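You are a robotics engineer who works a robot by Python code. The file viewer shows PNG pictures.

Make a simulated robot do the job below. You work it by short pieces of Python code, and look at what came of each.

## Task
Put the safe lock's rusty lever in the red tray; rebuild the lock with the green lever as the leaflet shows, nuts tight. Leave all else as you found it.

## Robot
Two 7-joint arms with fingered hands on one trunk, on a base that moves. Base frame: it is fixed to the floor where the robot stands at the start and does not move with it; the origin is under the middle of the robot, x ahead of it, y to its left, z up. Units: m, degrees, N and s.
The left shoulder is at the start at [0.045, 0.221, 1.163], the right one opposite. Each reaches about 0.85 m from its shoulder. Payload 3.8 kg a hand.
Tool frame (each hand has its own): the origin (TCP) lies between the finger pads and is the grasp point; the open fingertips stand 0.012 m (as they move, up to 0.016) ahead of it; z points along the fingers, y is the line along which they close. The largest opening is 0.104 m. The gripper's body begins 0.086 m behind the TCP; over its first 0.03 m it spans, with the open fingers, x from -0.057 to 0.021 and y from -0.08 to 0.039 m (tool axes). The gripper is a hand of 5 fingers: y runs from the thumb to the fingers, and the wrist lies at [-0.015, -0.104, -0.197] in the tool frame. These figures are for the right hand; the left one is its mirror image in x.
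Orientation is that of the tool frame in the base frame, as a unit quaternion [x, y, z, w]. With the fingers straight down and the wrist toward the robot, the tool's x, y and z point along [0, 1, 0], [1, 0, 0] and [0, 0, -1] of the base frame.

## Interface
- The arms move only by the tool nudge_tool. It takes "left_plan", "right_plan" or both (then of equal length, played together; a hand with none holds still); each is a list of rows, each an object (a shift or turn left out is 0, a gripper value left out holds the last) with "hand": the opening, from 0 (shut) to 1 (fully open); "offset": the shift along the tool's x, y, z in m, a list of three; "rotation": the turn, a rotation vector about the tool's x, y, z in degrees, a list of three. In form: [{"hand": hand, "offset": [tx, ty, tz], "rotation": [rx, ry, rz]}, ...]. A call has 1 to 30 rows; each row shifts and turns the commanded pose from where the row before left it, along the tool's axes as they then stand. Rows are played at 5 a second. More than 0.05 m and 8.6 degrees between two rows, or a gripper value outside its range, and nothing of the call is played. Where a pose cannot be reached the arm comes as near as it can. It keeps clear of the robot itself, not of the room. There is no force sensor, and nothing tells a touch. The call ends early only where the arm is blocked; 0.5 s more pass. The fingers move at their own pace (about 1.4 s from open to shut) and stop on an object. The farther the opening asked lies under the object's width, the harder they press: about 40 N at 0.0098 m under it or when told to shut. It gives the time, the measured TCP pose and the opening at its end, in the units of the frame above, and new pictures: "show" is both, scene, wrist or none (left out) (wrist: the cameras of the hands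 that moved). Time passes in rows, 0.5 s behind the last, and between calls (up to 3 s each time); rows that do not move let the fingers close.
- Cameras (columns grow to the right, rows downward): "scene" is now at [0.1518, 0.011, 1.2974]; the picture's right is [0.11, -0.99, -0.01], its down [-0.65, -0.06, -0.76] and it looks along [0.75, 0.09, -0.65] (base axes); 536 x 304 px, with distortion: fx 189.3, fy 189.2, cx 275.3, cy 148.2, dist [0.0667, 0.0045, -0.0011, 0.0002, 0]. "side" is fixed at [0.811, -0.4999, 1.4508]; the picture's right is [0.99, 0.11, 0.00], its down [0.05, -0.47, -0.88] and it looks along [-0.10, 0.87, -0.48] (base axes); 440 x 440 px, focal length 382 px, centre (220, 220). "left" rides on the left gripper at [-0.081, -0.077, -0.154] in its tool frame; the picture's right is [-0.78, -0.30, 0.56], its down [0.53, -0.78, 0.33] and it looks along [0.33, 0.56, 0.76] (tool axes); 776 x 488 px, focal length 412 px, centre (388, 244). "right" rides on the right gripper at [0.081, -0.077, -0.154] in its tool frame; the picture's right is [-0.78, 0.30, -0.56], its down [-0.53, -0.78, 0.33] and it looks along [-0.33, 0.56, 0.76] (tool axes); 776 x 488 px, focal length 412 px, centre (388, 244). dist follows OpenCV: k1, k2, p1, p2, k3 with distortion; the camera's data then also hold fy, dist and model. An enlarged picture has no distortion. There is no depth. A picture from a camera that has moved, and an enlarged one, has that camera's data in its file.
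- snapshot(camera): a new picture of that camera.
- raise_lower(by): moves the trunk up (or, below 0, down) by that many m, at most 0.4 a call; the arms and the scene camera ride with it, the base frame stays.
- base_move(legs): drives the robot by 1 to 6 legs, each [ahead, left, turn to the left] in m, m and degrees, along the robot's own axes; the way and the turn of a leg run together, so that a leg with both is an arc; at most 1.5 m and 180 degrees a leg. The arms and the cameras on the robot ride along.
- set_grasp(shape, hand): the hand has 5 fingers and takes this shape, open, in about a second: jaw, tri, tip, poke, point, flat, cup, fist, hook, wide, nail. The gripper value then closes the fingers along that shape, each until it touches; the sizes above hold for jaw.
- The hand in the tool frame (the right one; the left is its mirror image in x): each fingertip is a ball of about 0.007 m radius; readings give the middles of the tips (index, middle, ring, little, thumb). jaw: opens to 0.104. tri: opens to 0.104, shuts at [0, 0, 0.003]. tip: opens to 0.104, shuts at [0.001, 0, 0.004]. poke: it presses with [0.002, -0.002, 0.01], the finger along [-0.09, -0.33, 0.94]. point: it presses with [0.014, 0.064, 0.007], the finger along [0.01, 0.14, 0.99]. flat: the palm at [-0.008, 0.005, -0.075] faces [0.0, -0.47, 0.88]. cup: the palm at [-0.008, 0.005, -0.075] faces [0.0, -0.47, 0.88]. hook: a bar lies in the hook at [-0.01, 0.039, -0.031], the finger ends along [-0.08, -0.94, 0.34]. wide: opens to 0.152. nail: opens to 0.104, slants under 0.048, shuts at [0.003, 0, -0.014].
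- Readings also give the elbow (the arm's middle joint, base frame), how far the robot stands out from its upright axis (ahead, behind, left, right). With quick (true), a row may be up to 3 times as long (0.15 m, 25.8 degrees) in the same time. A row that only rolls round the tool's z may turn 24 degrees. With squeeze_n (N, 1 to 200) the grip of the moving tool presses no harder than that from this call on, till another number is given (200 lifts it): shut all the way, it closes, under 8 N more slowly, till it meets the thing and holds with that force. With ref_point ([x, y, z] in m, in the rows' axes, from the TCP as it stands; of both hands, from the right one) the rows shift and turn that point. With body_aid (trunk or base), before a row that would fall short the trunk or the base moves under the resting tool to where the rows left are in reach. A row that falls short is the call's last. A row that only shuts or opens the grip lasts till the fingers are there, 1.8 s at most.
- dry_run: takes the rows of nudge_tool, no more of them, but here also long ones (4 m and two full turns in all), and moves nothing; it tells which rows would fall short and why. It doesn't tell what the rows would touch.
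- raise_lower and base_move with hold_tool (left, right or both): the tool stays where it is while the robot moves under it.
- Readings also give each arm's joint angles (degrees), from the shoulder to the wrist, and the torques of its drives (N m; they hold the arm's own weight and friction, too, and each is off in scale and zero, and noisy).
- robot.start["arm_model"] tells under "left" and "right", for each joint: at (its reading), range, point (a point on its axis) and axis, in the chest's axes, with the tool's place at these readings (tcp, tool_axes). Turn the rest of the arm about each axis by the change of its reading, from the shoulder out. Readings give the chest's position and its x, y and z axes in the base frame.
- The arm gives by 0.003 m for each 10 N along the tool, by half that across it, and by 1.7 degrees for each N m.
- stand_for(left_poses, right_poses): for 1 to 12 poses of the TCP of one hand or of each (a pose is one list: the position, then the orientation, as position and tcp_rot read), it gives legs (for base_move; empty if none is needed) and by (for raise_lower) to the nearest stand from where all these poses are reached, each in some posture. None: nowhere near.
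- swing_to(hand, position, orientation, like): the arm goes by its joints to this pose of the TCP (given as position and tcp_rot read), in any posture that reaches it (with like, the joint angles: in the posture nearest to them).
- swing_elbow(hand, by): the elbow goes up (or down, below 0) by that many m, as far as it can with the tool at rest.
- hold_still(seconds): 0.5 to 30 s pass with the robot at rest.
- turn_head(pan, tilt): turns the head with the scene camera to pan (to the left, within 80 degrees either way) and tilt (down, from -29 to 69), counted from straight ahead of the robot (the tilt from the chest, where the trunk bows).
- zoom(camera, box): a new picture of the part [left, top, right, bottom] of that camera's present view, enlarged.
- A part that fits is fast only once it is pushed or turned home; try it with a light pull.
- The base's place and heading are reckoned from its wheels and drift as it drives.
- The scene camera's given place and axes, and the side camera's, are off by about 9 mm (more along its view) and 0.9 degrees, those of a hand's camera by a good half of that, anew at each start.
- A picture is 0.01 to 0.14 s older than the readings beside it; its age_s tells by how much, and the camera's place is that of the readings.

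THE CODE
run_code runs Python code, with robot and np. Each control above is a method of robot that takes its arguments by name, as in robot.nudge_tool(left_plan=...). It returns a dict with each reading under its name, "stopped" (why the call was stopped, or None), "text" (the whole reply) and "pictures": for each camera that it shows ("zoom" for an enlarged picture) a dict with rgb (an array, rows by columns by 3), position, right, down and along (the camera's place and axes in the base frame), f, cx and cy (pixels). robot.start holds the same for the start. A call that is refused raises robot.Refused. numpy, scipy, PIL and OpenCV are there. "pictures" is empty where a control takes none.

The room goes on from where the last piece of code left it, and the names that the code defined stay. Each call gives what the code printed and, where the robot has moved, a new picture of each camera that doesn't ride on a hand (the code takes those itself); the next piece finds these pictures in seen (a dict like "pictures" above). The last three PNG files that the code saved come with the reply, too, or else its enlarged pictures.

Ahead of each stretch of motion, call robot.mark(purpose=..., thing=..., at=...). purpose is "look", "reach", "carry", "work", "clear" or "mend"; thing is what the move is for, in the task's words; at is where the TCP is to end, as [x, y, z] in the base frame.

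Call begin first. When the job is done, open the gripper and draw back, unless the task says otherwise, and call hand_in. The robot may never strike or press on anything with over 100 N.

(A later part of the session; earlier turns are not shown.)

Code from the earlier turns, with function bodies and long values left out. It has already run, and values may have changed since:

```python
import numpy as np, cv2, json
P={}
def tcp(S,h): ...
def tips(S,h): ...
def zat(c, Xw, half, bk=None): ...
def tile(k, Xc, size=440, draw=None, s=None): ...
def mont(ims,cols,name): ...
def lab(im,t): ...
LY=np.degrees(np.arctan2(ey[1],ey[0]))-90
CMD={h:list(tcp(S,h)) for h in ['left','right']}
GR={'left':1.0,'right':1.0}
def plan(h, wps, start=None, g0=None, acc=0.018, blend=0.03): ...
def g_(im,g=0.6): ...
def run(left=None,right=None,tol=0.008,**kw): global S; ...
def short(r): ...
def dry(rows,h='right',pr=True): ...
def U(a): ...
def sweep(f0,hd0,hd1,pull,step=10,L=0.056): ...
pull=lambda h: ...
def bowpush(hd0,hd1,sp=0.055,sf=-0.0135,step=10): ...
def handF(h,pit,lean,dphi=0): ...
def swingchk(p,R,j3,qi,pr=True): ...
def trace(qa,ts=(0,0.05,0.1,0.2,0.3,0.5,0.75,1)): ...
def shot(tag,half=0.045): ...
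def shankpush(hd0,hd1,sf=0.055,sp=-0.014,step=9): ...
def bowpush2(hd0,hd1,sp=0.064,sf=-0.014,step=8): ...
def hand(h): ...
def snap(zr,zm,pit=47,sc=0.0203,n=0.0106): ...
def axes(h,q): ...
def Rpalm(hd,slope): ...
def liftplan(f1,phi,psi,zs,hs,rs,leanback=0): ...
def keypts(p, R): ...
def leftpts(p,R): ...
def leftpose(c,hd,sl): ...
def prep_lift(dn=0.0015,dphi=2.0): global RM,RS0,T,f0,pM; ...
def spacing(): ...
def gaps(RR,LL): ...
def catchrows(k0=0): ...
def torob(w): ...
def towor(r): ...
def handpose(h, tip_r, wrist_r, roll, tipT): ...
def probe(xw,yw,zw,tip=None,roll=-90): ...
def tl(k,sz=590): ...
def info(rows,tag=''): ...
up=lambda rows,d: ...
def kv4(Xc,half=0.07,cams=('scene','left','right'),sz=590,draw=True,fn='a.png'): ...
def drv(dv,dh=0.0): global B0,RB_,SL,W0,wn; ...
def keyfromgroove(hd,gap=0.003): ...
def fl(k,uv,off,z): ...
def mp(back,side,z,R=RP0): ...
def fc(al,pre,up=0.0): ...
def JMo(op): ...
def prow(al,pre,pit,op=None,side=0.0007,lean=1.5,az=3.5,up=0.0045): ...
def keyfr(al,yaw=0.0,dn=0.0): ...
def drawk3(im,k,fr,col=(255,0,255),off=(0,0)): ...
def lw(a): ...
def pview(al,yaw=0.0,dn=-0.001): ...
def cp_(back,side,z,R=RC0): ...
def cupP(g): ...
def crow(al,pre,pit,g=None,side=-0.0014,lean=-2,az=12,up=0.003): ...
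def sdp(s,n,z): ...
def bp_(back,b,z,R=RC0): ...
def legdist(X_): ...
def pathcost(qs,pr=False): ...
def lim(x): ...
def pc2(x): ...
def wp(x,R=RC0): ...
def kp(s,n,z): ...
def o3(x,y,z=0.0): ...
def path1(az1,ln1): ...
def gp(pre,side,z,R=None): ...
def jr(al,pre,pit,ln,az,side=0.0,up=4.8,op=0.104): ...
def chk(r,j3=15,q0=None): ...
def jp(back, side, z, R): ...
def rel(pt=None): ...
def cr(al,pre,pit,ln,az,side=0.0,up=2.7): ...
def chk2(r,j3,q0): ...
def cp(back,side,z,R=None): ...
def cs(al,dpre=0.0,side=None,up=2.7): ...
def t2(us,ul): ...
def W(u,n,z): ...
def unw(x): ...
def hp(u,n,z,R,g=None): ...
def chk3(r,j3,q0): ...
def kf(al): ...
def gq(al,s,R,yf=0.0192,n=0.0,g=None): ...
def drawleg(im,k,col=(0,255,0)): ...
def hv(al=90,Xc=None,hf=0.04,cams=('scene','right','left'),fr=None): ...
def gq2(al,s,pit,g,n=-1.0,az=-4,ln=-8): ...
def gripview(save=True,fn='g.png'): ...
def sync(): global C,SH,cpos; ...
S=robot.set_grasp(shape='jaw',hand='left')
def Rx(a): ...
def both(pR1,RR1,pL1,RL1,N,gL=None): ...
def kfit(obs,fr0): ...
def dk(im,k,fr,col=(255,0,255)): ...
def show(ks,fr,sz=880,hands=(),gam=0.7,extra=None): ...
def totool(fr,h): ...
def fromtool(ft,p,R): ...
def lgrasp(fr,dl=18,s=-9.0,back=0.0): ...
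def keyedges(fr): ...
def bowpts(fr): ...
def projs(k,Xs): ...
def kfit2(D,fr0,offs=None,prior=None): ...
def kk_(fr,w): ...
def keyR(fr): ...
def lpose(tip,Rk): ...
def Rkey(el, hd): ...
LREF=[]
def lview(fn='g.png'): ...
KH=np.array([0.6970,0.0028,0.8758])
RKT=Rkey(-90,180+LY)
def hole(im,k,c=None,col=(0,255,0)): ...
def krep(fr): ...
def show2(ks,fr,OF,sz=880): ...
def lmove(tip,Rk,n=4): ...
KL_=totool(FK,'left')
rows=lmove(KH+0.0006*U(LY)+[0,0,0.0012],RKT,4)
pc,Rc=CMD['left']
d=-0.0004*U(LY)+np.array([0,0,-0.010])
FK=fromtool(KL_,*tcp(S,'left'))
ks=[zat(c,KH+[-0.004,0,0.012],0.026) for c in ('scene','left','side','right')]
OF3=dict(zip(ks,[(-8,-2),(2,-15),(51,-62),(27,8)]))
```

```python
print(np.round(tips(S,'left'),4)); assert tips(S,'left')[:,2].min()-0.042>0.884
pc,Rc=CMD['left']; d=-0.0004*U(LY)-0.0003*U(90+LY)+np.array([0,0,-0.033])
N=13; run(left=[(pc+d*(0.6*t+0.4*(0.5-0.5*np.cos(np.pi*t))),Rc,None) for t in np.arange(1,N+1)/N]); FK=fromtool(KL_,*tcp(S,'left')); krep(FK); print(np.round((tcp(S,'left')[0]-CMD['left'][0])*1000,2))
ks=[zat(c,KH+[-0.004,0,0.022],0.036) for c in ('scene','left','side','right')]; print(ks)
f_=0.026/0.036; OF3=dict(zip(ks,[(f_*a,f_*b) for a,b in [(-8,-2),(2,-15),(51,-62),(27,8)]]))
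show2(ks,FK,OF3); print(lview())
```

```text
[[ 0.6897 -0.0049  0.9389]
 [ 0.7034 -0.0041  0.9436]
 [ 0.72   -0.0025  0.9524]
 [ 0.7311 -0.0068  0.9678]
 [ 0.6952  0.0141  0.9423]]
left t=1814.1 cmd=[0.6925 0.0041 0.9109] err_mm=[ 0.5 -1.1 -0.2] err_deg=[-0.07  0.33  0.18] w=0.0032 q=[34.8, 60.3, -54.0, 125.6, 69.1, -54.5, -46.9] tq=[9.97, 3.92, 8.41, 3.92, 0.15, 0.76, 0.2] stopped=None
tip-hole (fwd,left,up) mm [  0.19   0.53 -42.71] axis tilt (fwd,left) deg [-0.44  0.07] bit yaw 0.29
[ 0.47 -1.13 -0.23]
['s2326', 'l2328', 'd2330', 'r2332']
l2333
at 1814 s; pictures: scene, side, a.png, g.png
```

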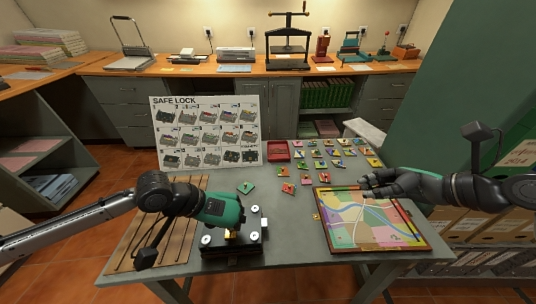

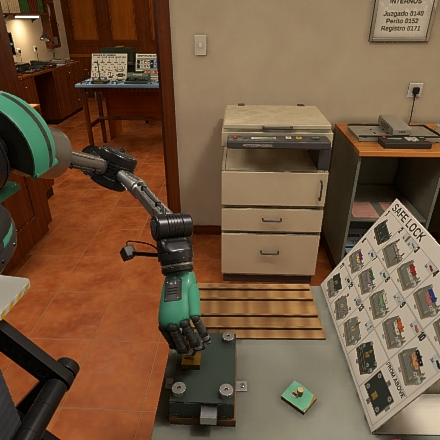

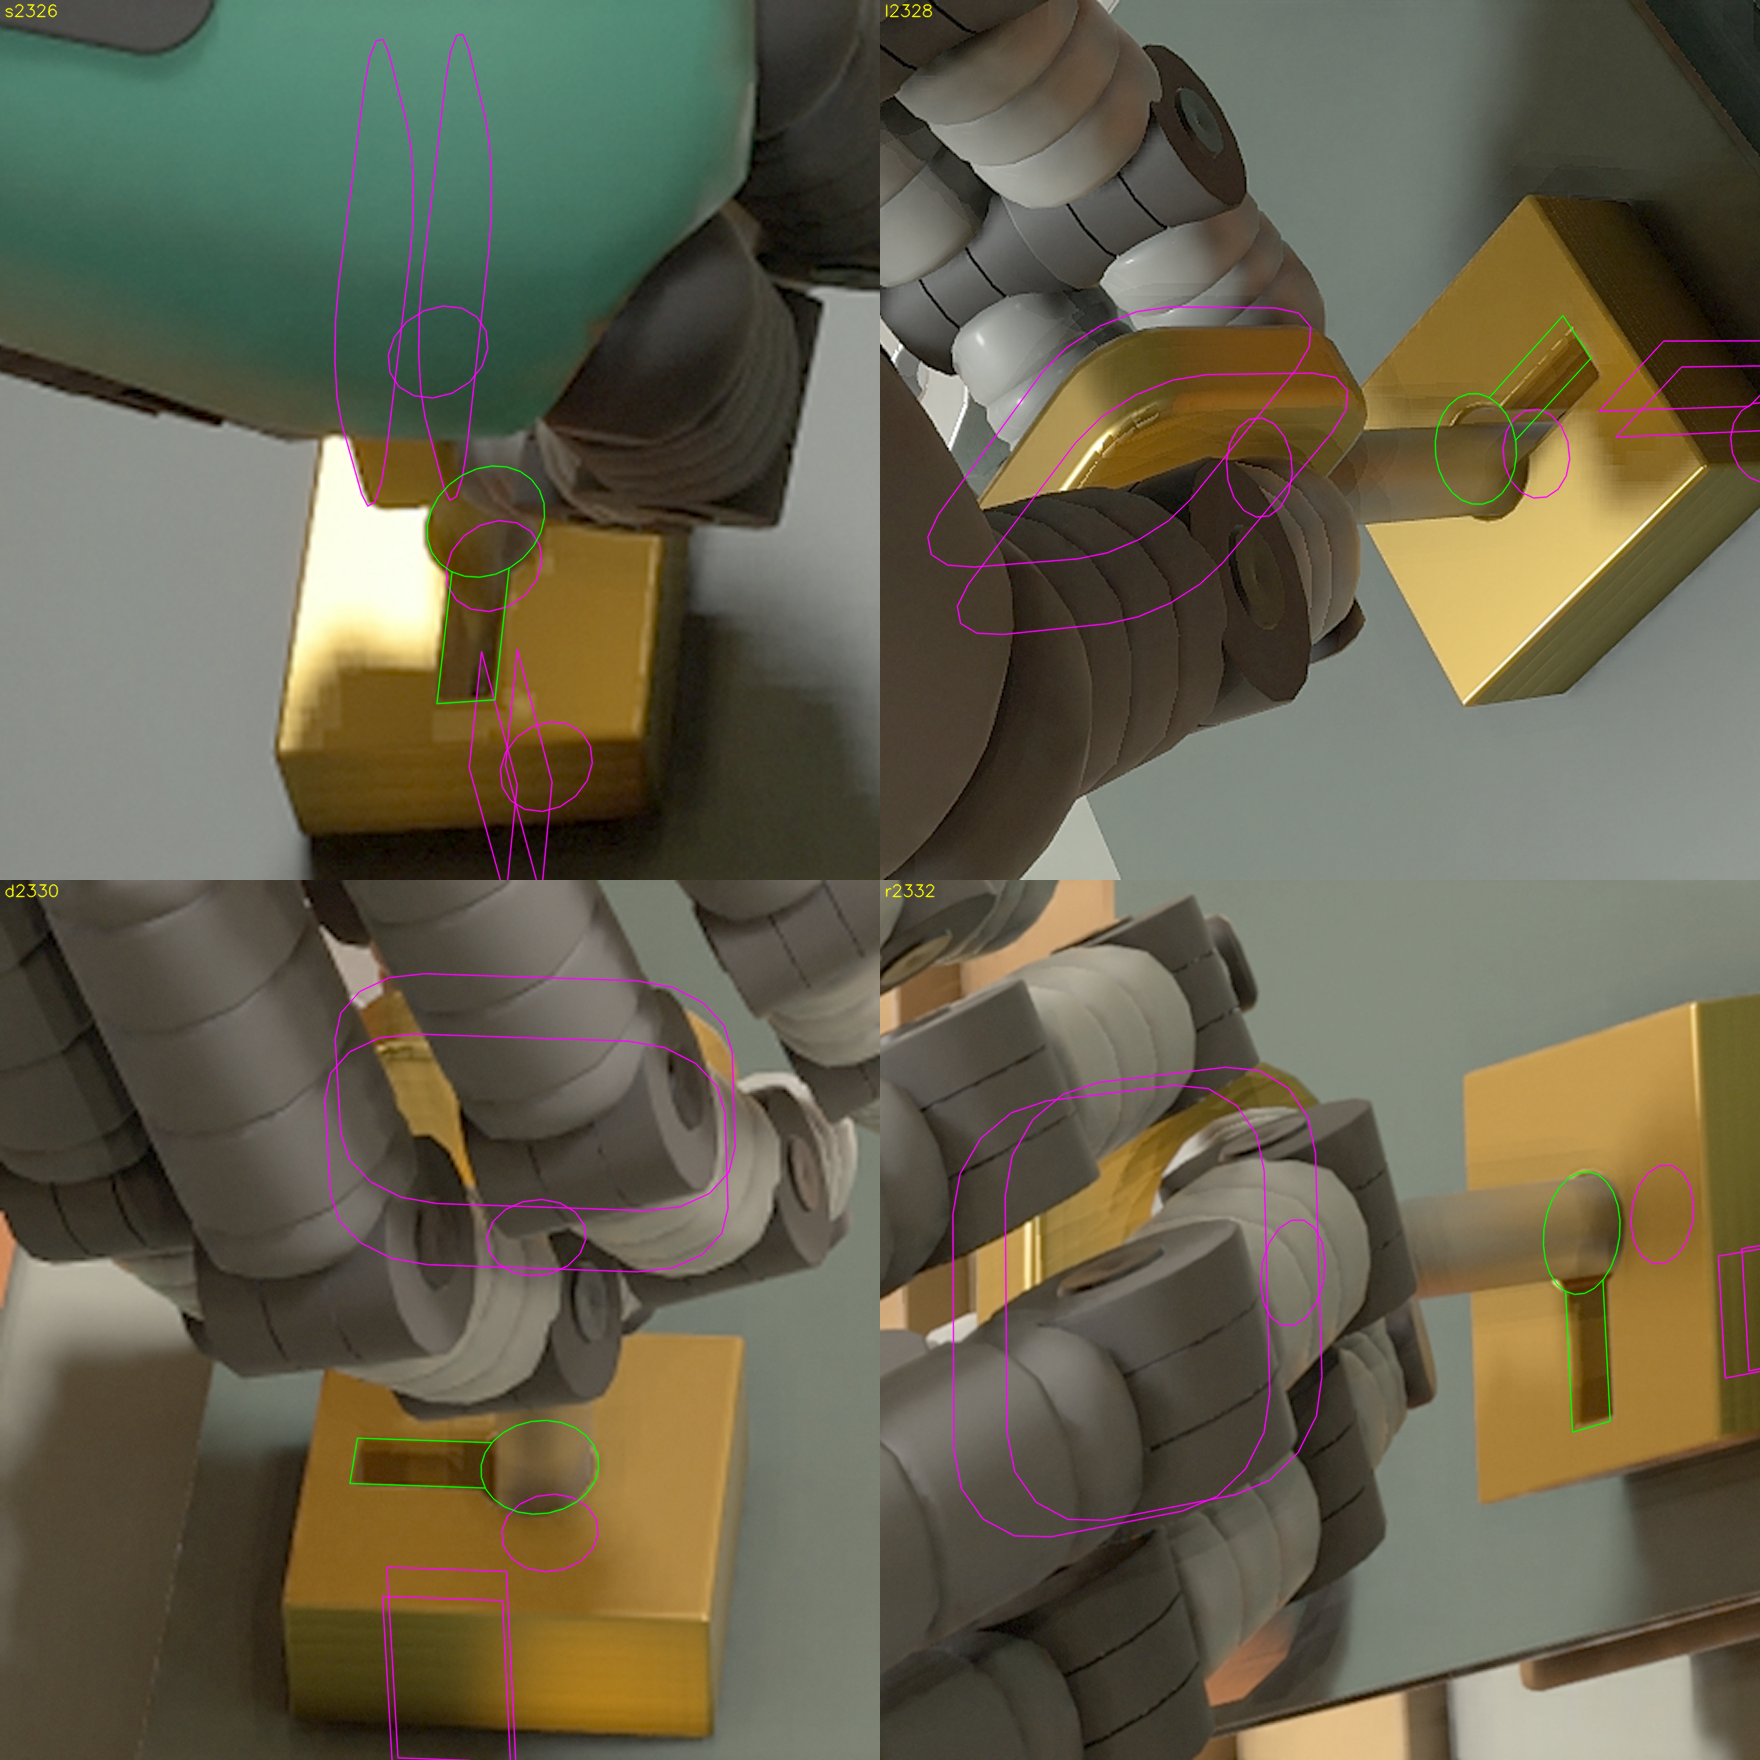

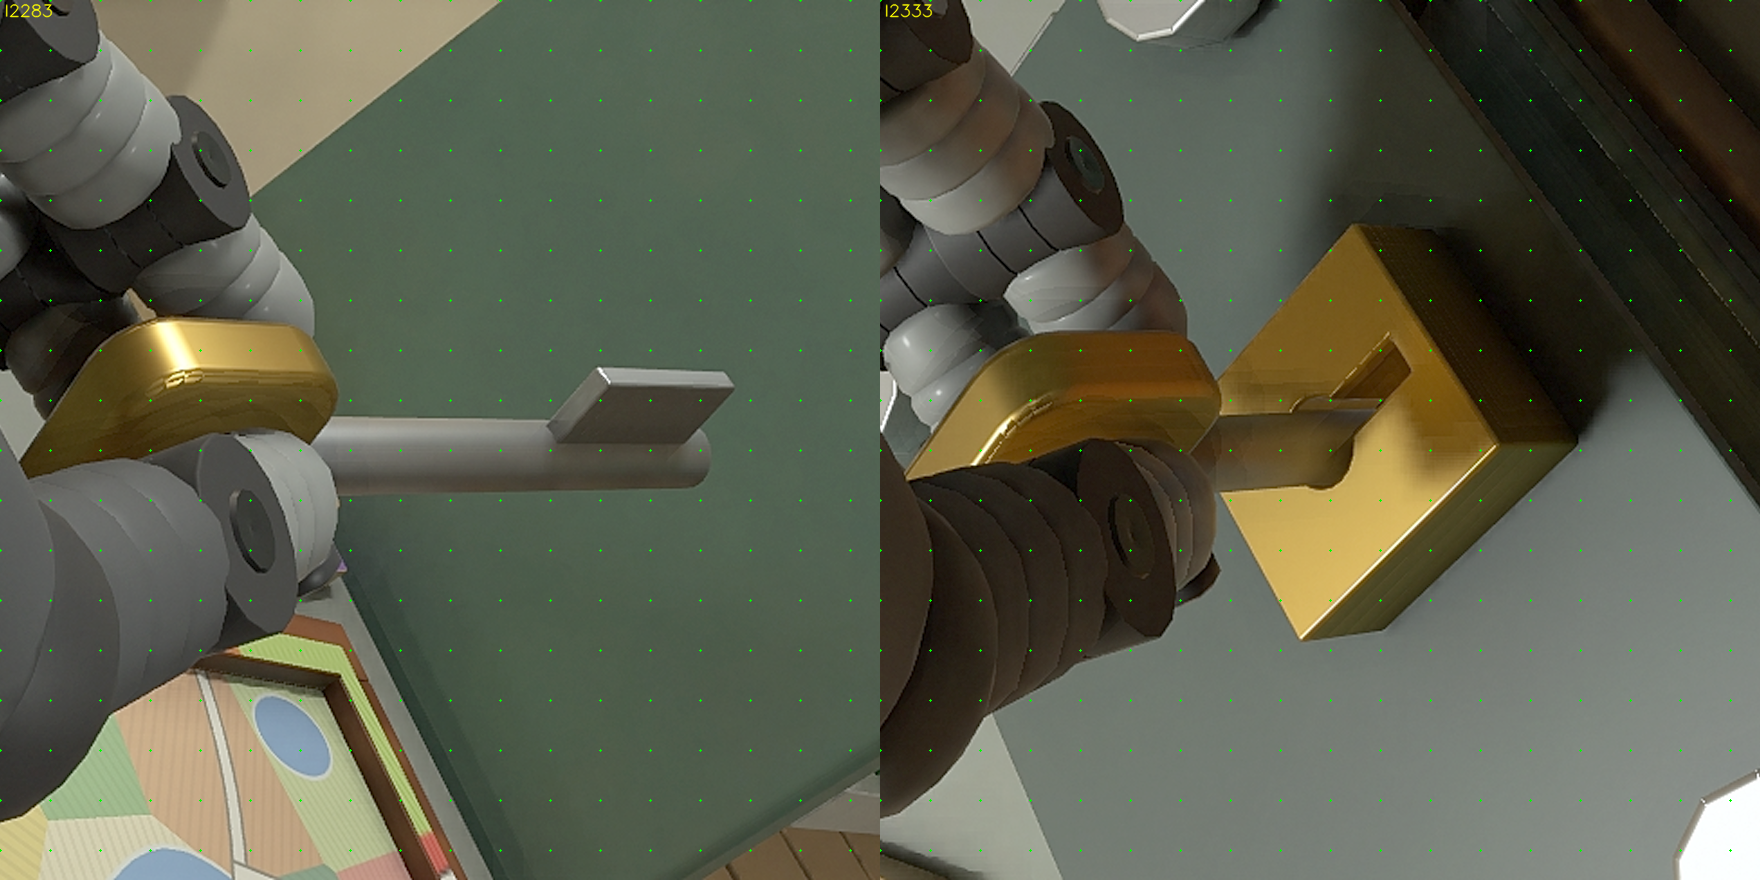

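```python
pc,Rc=CMD['left']; d=np.array([0,0,-0.0088])
run(left=[(pc+d*s_,Rc,None) for s_ in (0.2,0.42,0.62,0.8,0.93,1.0)]); FK=fromtool(KL_,*tcp(S,'left')); krep(FK); print(np.round((tcp(S,'left')[0]-CMD['left'][0])*1000,2))
ks=[zat(c,KH+[-0.004,0,0.022],0.036) for c in ('scene','left','side','right')]; print(ks)
OF3=dict(zip(ks,[(f_*a,f_*b) for a,b in [(-8,-2),(2,-15),(51,-62),(27,8)]]))
show2(ks,FK,OF3); LREF[1]='l2333'; print(lview())
```

```text
left t=1815.5 cmd=[0.6925 0.0041 0.9021] err_mm=[ 1.  -1.5  3.6] err_deg=[-0.2  -0.    0.15] w=0.0031 q=[34.3, 60.0, -54.4, 125.1, 68.4, -53.7, -47.3] tq=[7.21, 4.21, 5.37, 1.54, -0.17, 0.28, 0.18] stopped=None
tip-hole (fwd,left,up) mm [  1.1   -0.11 -47.68] axis tilt (fwd,left) deg [-0.12 -0.08] bit yaw 0.26
[ 0.97 -1.53  3.57]
['s2335', 'l2337', 'd2339', 'r2341']
l2342
at 1816 s; pictures: scene, side, a.png, g.png
```

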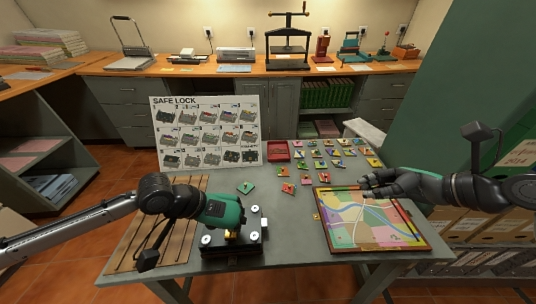

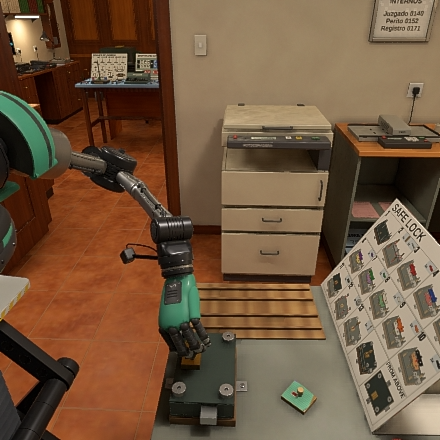

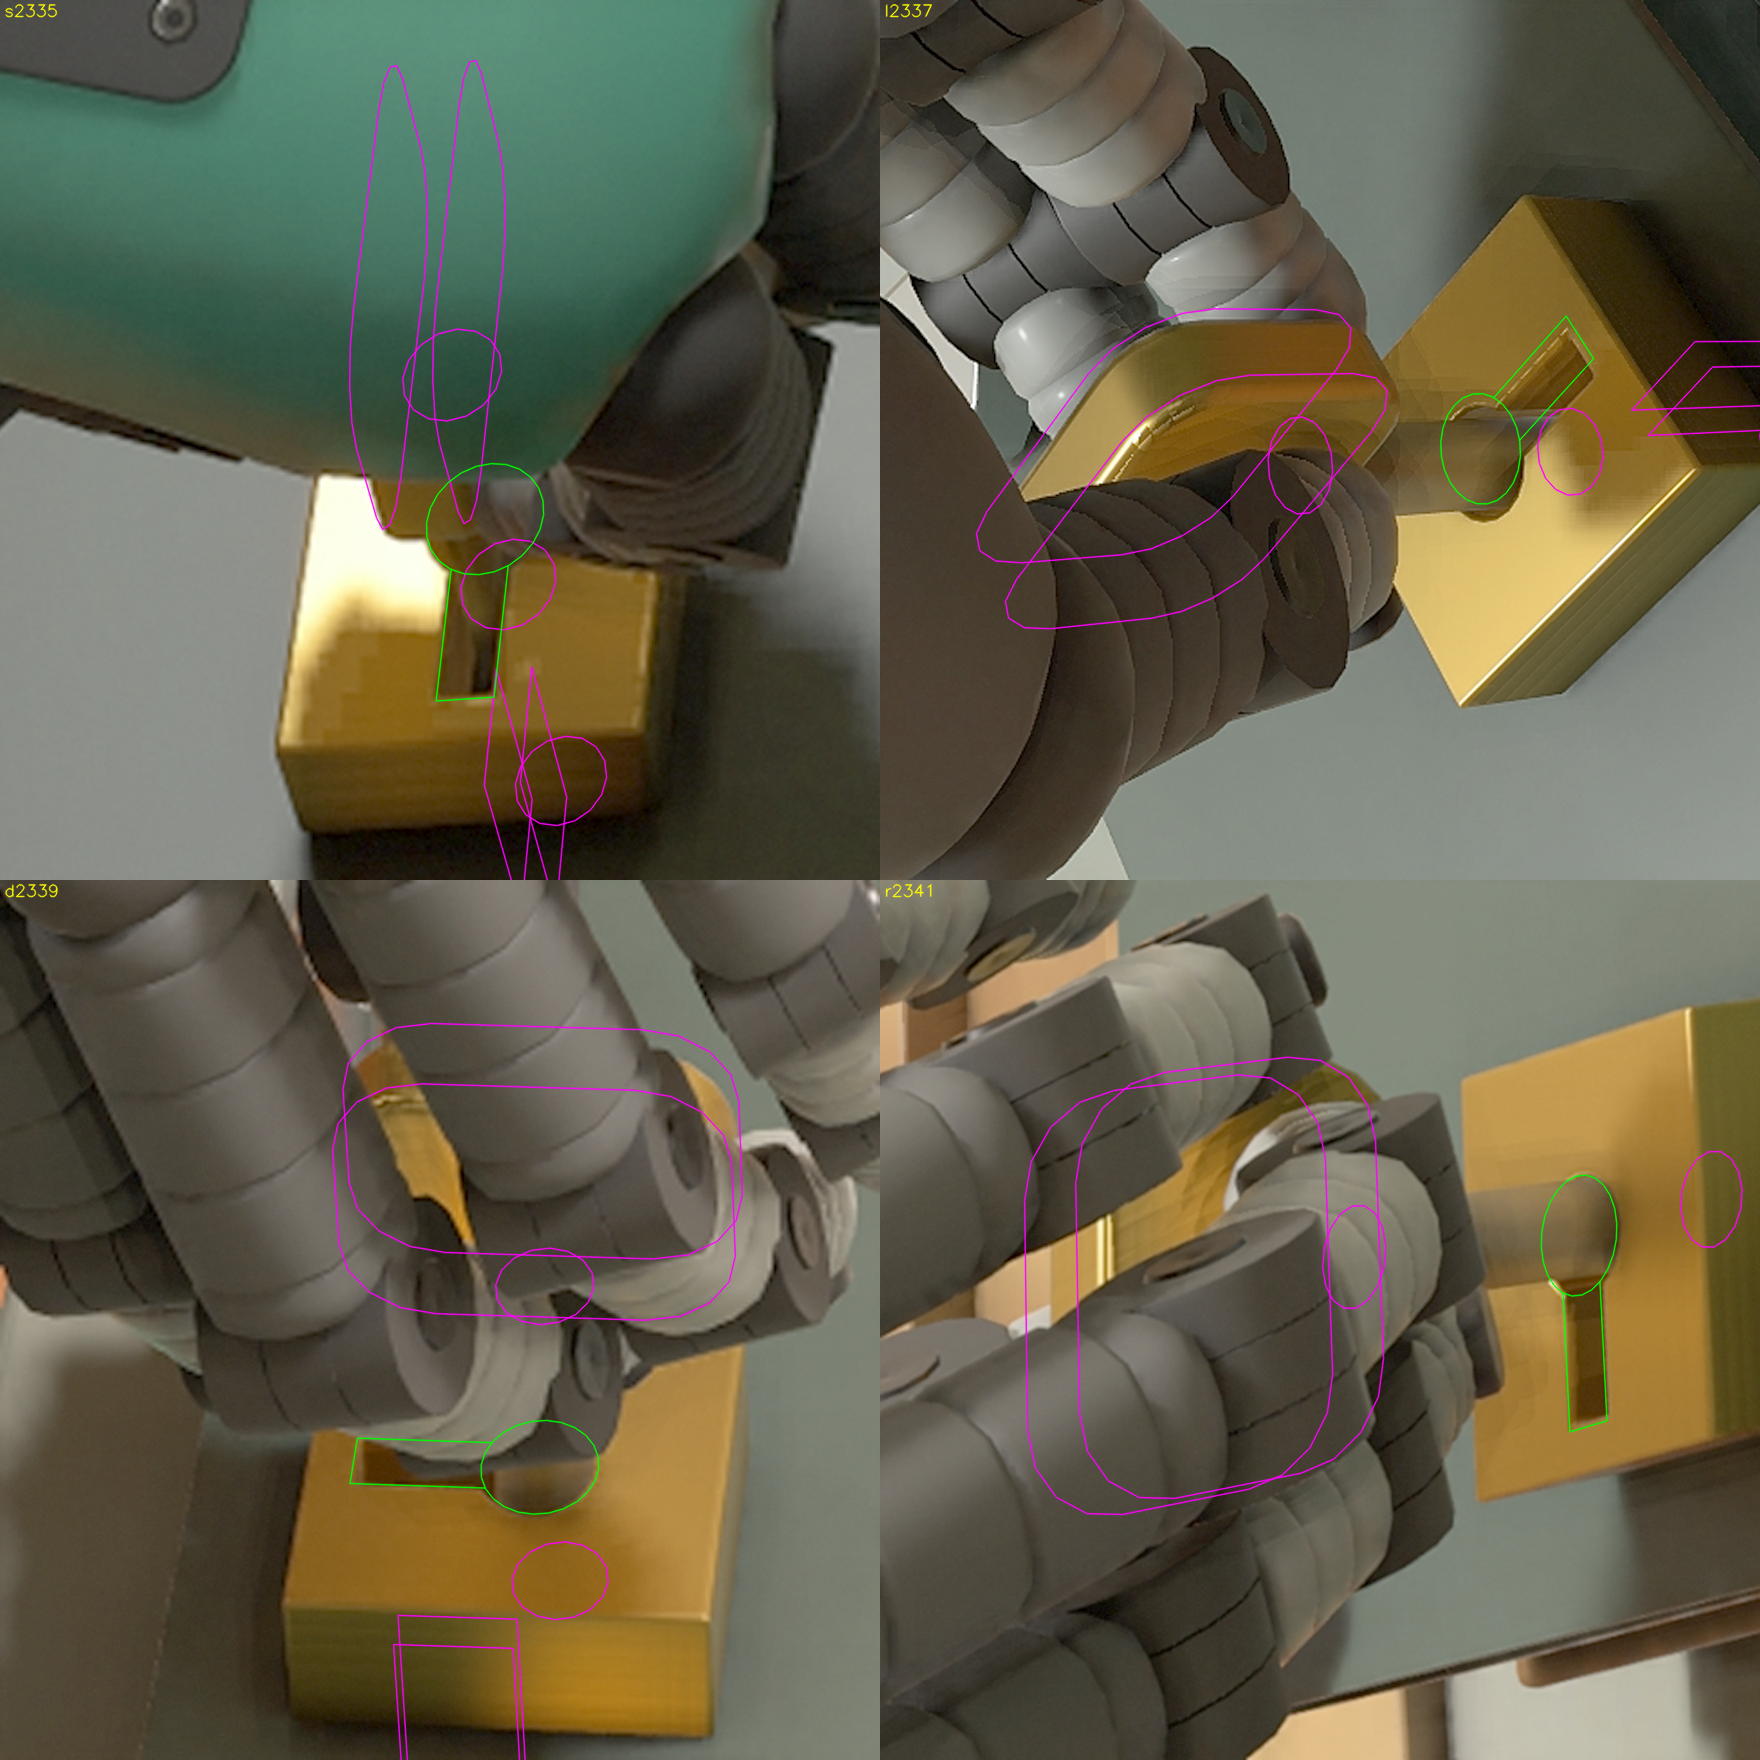

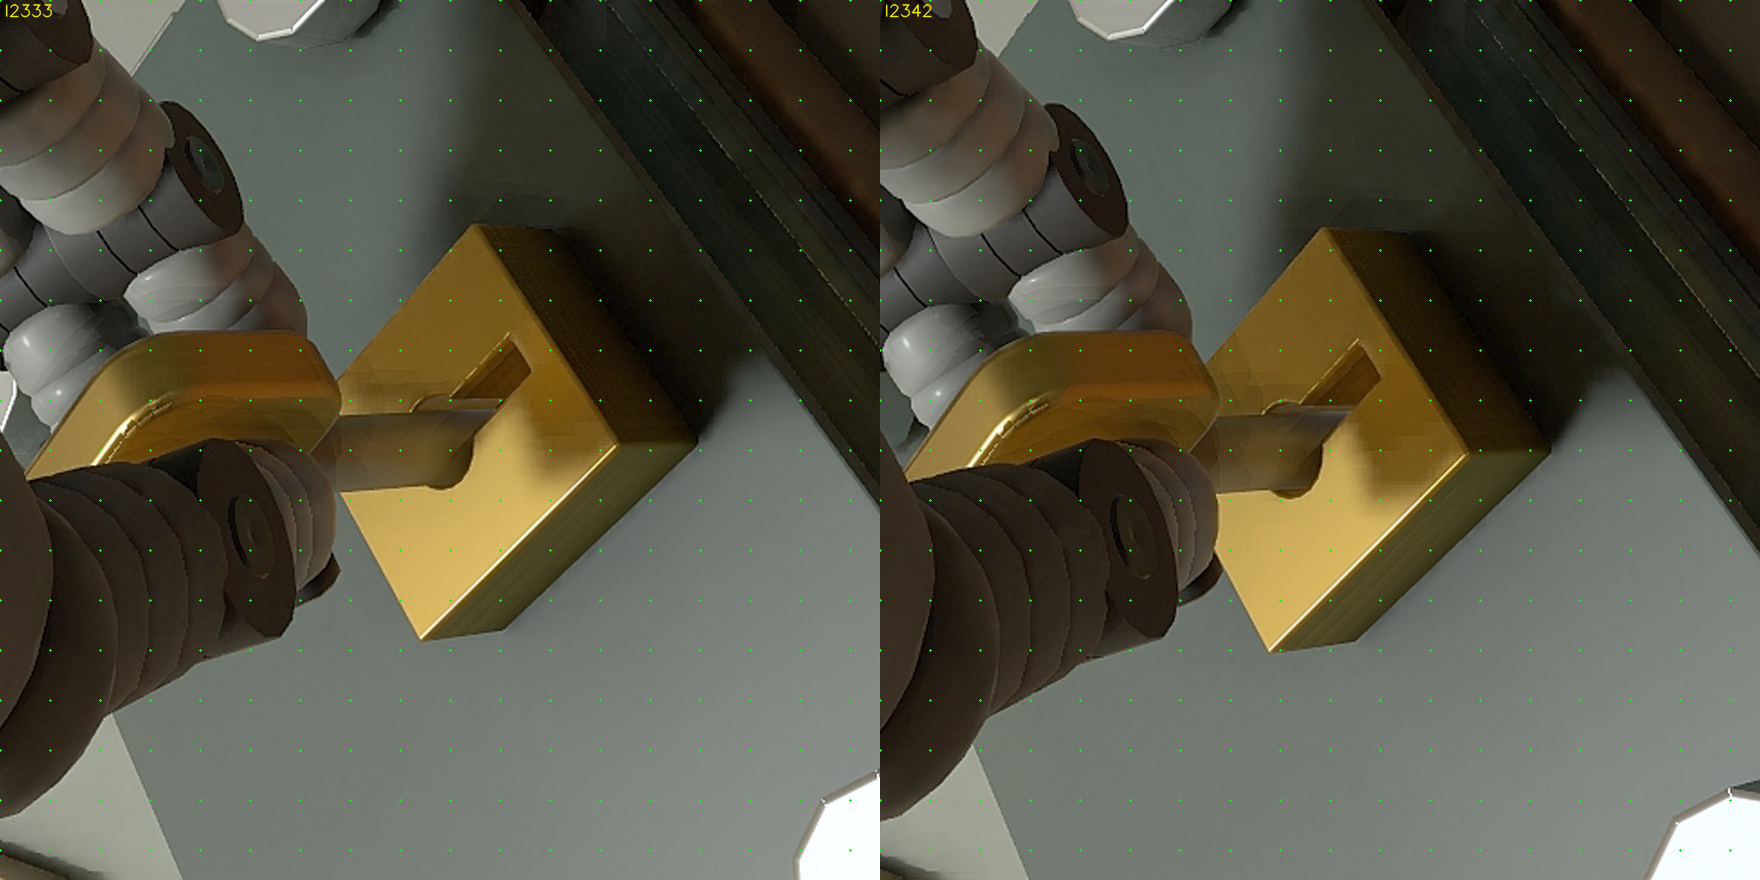

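```python
print([k for k in P][:60])
z=robot.zoom(camera='scene',box=[145,90,267,172]); from PIL import Image
Image.fromarray(z['pictures']['zoom']['rgb']).resize((1600,int(1600*z['pictures']['zoom']['rgb'].shape[0]/z['pictures']['zoom']['rgb'].shape[1])),Image.LANCZOS).save('b.png')
for k in list(P)[:40]:
    p=P[k]; print(k,p['rgb'].shape,round(float(p['f'])),np.round(p['position'],3))
```

```text
['s1', 'd1', 's2', 'left0', 'right0', 'l1', 'r1', 'd2', 's3', 's4', 'l2', 'r0', 's5', 's6', 'd0', 's7', 's10', 'l10', 'r10', 's11', 's101', 's102', 'd103', 'd104', 'l105', 'l106', 's107', 's108', 'd109', 'd110', 'l111', 'l112', 's113', 's114', 'r115', 'r116', 'r117', 'r118', 'l11', 'r11', 's119', 's120', 'd121', 'd122', 's123', 's124', 'd125', 'd126', 'r127', 'r128', 'r129', 'r130', 'r131', 'r132', 'r133', 'r134', 'r135', 'r136', 'r137', 's138']
s1 (306, 536, 3) 1117 [0.152 0.011 1.297]
d1 (440, 440, 3) 1527 [ 0.811 -0.5    1.451]
s2 (306, 536, 3) 836 [0.152 0.011 1.297]
left0 (488, 776, 3) 412 [0.398 0.204 1.218]
right0 (488, 776, 3) 412 [ 0.372 -0.054  1.123]
l1 (488, 776, 3) 1143 [0.398 0.204 1.218]
r1 (488, 776, 3) 1184 [ 0.372 -0.054  1.123]
d2 (440, 440, 3) 988 [ 0.811 -0.5    1.451]
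s3 (306, 536, 3) 938 [0.152 0.011 1.297]
s4 (306, 536, 3) 788 [0.152 0.011 1.297]
l2 (488, 776, 3) 719 [0.398 0.204 1.218]
r0 (488, 776, 3) 412 [ 0.372 -0.054  1.123]
s5 (306, 536, 3) 329 [0.152 0.011 1.297]
s6 (306, 536, 3) 402 [0.152 0.011 1.297]
d0 (440, 440, 3) 382 [ 0.811 -0.5    1.451]
Traceback (most recent call last):
  File "code735", line 5, in <module>
    p=P[k]; print(k,p['rgb'].shape,round(float(p['f'])),np.round(p['position'],3))
                    ~^^^^^^^
TypeError: tuple indices must be integers or slices, not str
at 1816 s; pictures: b.png
```

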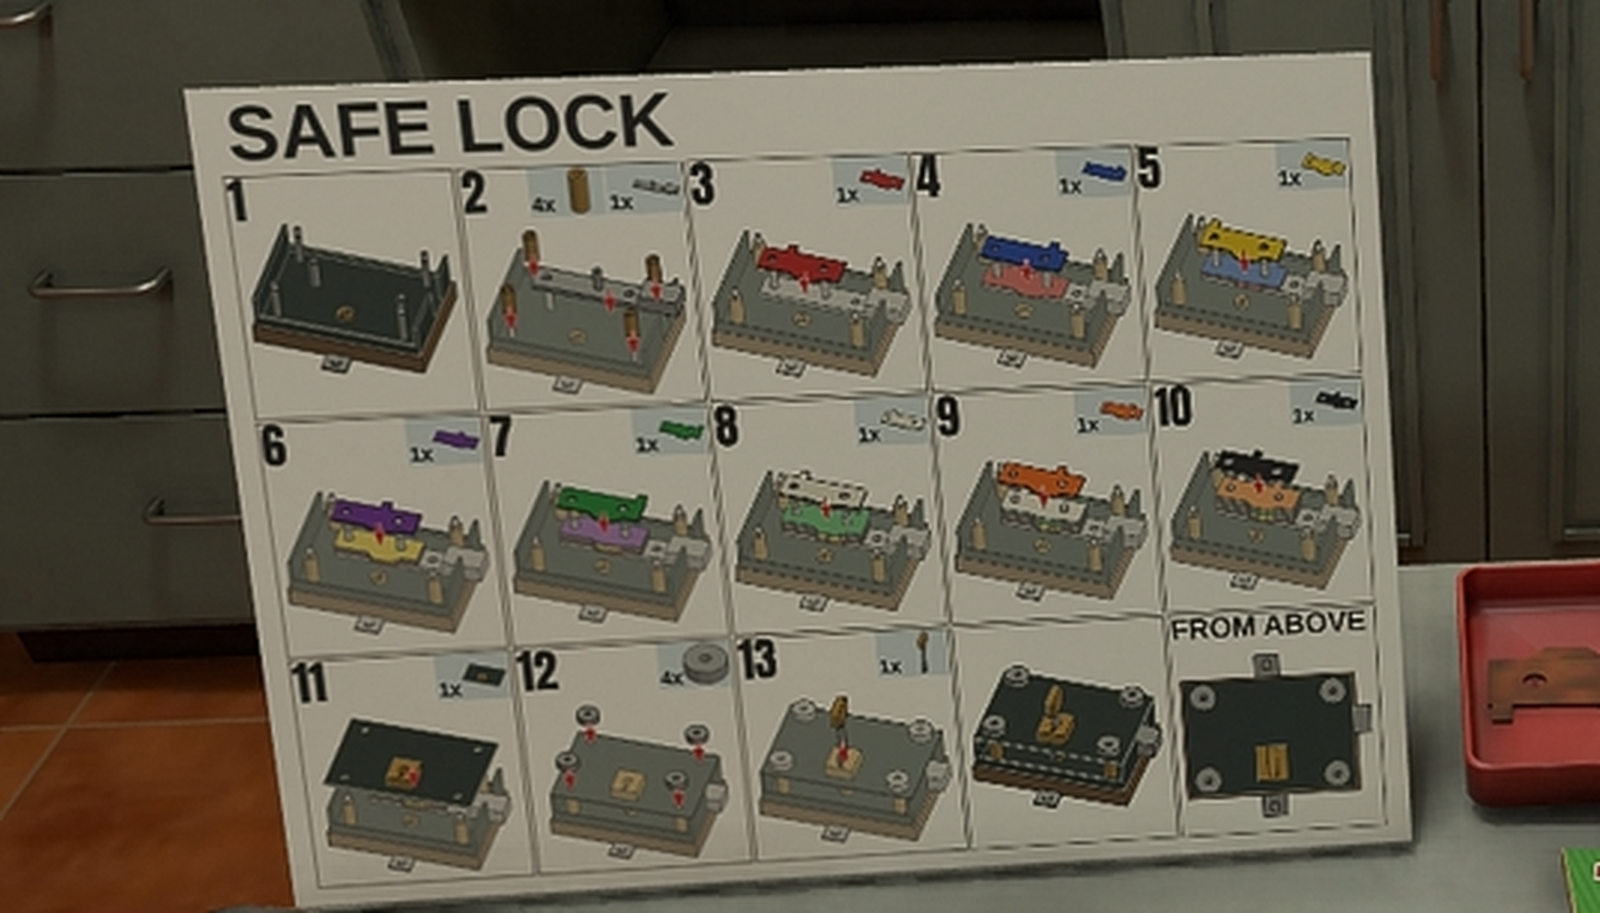

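```python
def reproj(k,Xc,half,sz=880):
    # view of picture k from its own camera, aimed at Xc with fixed axes
    p=P[k]; o=np.array(p['position']); a=(Xc-o); dist=np.linalg.norm(a); a/=dist
    r=np.cross(a,[0,0,1.]); r/=np.linalg.norm(r); d=np.cross(a,r)
    g=(np.arange(sz)-sz/2+0.5)/(sz/2)*half/dist; uu,vv=np.meshgrid(g,g); D_=a+uu[...,None]*r+vv[...,None]*d
    zc=D_@np.array(p['along']); mx=(D_@np.array(p['right']))/zc*p['f']+p['cx']; my=(D_@np.array(p['down']))/zc*p['f']+p['cy']
    return cv2.remap(p['rgb'],mx.astype(np.float32),my.astype(np.float32),cv2.INTER_CUBIC)
Xc=KH+[0,0,0.018]
ims=[]
for k in ('d1','d103','d104','d2339'):
    im=np.ascontiguousarray(g_(reproj(k,Xc,0.04),0.7)); lab(im,k)
    for x in range(0,880,40):
        for y in range(0,880,40): cv2.circle(im,(x,y),1,(0,255,0),-1)
    ims.append(im)
mont(ims,2,'a.png')
```

```text
at 1816 s; pictures: a.png
```

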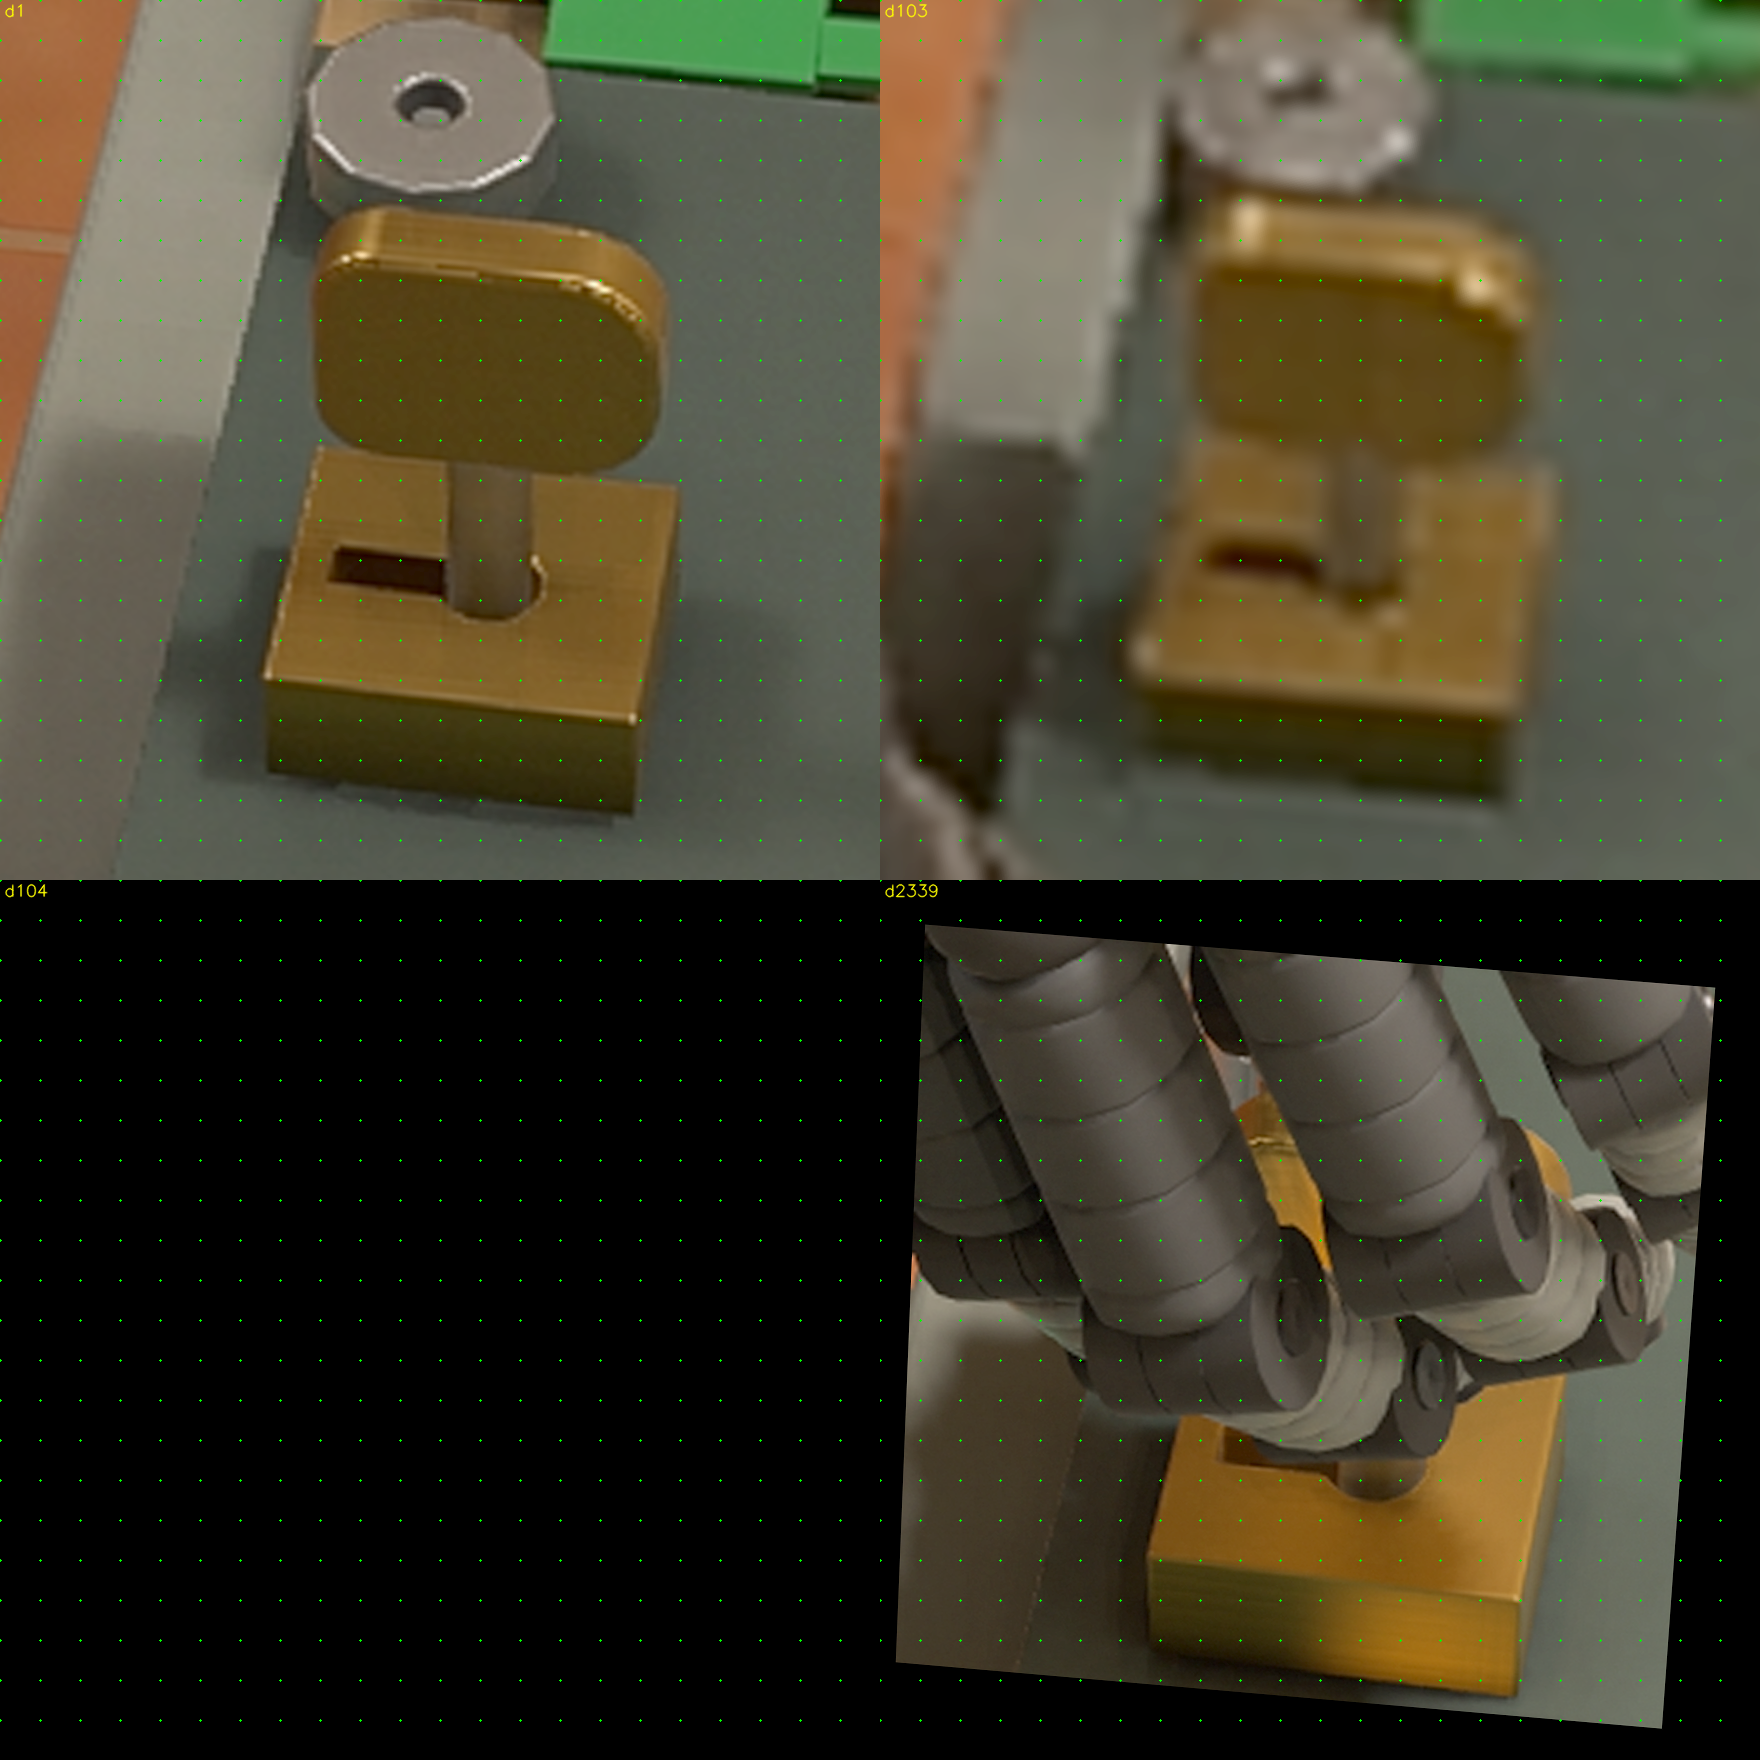

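```python
pc,Rc=CMD['left']; p0=pc+[0,0,0.003]
pe=np.array([0.62,0.17,1.05])
rows=[(p0,Rc,0.12),(p0,Rc,0.25),(p0+[0,0,0.001],Rc,0.32)]
sv=CMD['left']; gv=GR['left']; CMD['left']=(rows[-1][0],Rc); GR['left']=0.32
rest=plan('left',[(p0+[0,0,0.065],Rc,0.04,0.018),(pe,Rc,0.05,0.035)],blend=0.025,acc=0.008)
CMD['left']=sv; GR['left']=gv; rows+=rest
for r in rows: print(np.round(r[0],4),r[2])
sh_=short(dry(rows,'left',pr=False)); print(sh_); assert sh_=='OK',sh_
robot.mark(purpose='clear',thing='key',at=[float(a) for a in pe])
run(left=rows)
ks=[zat(c,KH+[0,0,0.018],0.045) for c in ('scene','side','right')]; print(ks)
ims=[]
for k in ('d1',ks[1]):
    im=np.ascontiguousarray(g_(reproj(k,Xc,0.04),0.7)); lab(im,k)
    for x in range(0,880,40):
        for y in range(0,880,40): cv2.circle(im,(x,y),1,(0,255,0),-1)
    ims.append(im)
for k in (ks[0],ks[2]):
    im=np.ascontiguousarray(g_(tile(k,None,880),0.7)); lab(im,k); ims.append(im)
mont(ims,2,'a.png')
```

```text
[0.6925 0.0041 0.9051] 0.12
[0.6925 0.0041 0.9051] 0.25
[0.6925 0.0041 0.9061] 0.32
[0.6925 0.0041 0.9135] 0.32741037346923424
[0.6925 0.0041 0.9279] 0.3419379615909758
[0.6925 0.0041 0.9448] 0.3590909684484604
[0.6915 0.0065 0.9602] 0.376243975305945
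[0.6881 0.0142 0.9726] 0.38930514261937293
[0.6801 0.0325 0.9838] 0.4010834606067438
[0.6687 0.0586 0.9964] 0.41620271210182785
[0.6566 0.0863 1.0097] 0.4322555989725907
[0.6446 0.1138 1.0229] 0.44817068629799633
[0.6345 0.1368 1.034 ] 0.4615152339387407
[0.6271 0.1538 1.0422] 0.47139644325423696
[0.6222 0.1649 1.0475] 0.47781402126779726
[0.62 0.17 1.05] 0.48076923076923084
OK
left t=1820.1 cmd=[0.62 0.17 1.05] err_mm=[-0.6  1.6  0.1] err_deg=[-0.2  -0.13  0.14] w=0.0482 q=[47.0, 115.7, -52.2, 138.8, 130.9, -47.8, -88.8] tq=[3.61, 5.51, 7.53, -2.32, 0.44, 0.32, 0.24] stopped=None
['s2344', 'd2346', 'r2348']
at 1820 s; pictures: scene, side, a.png
```

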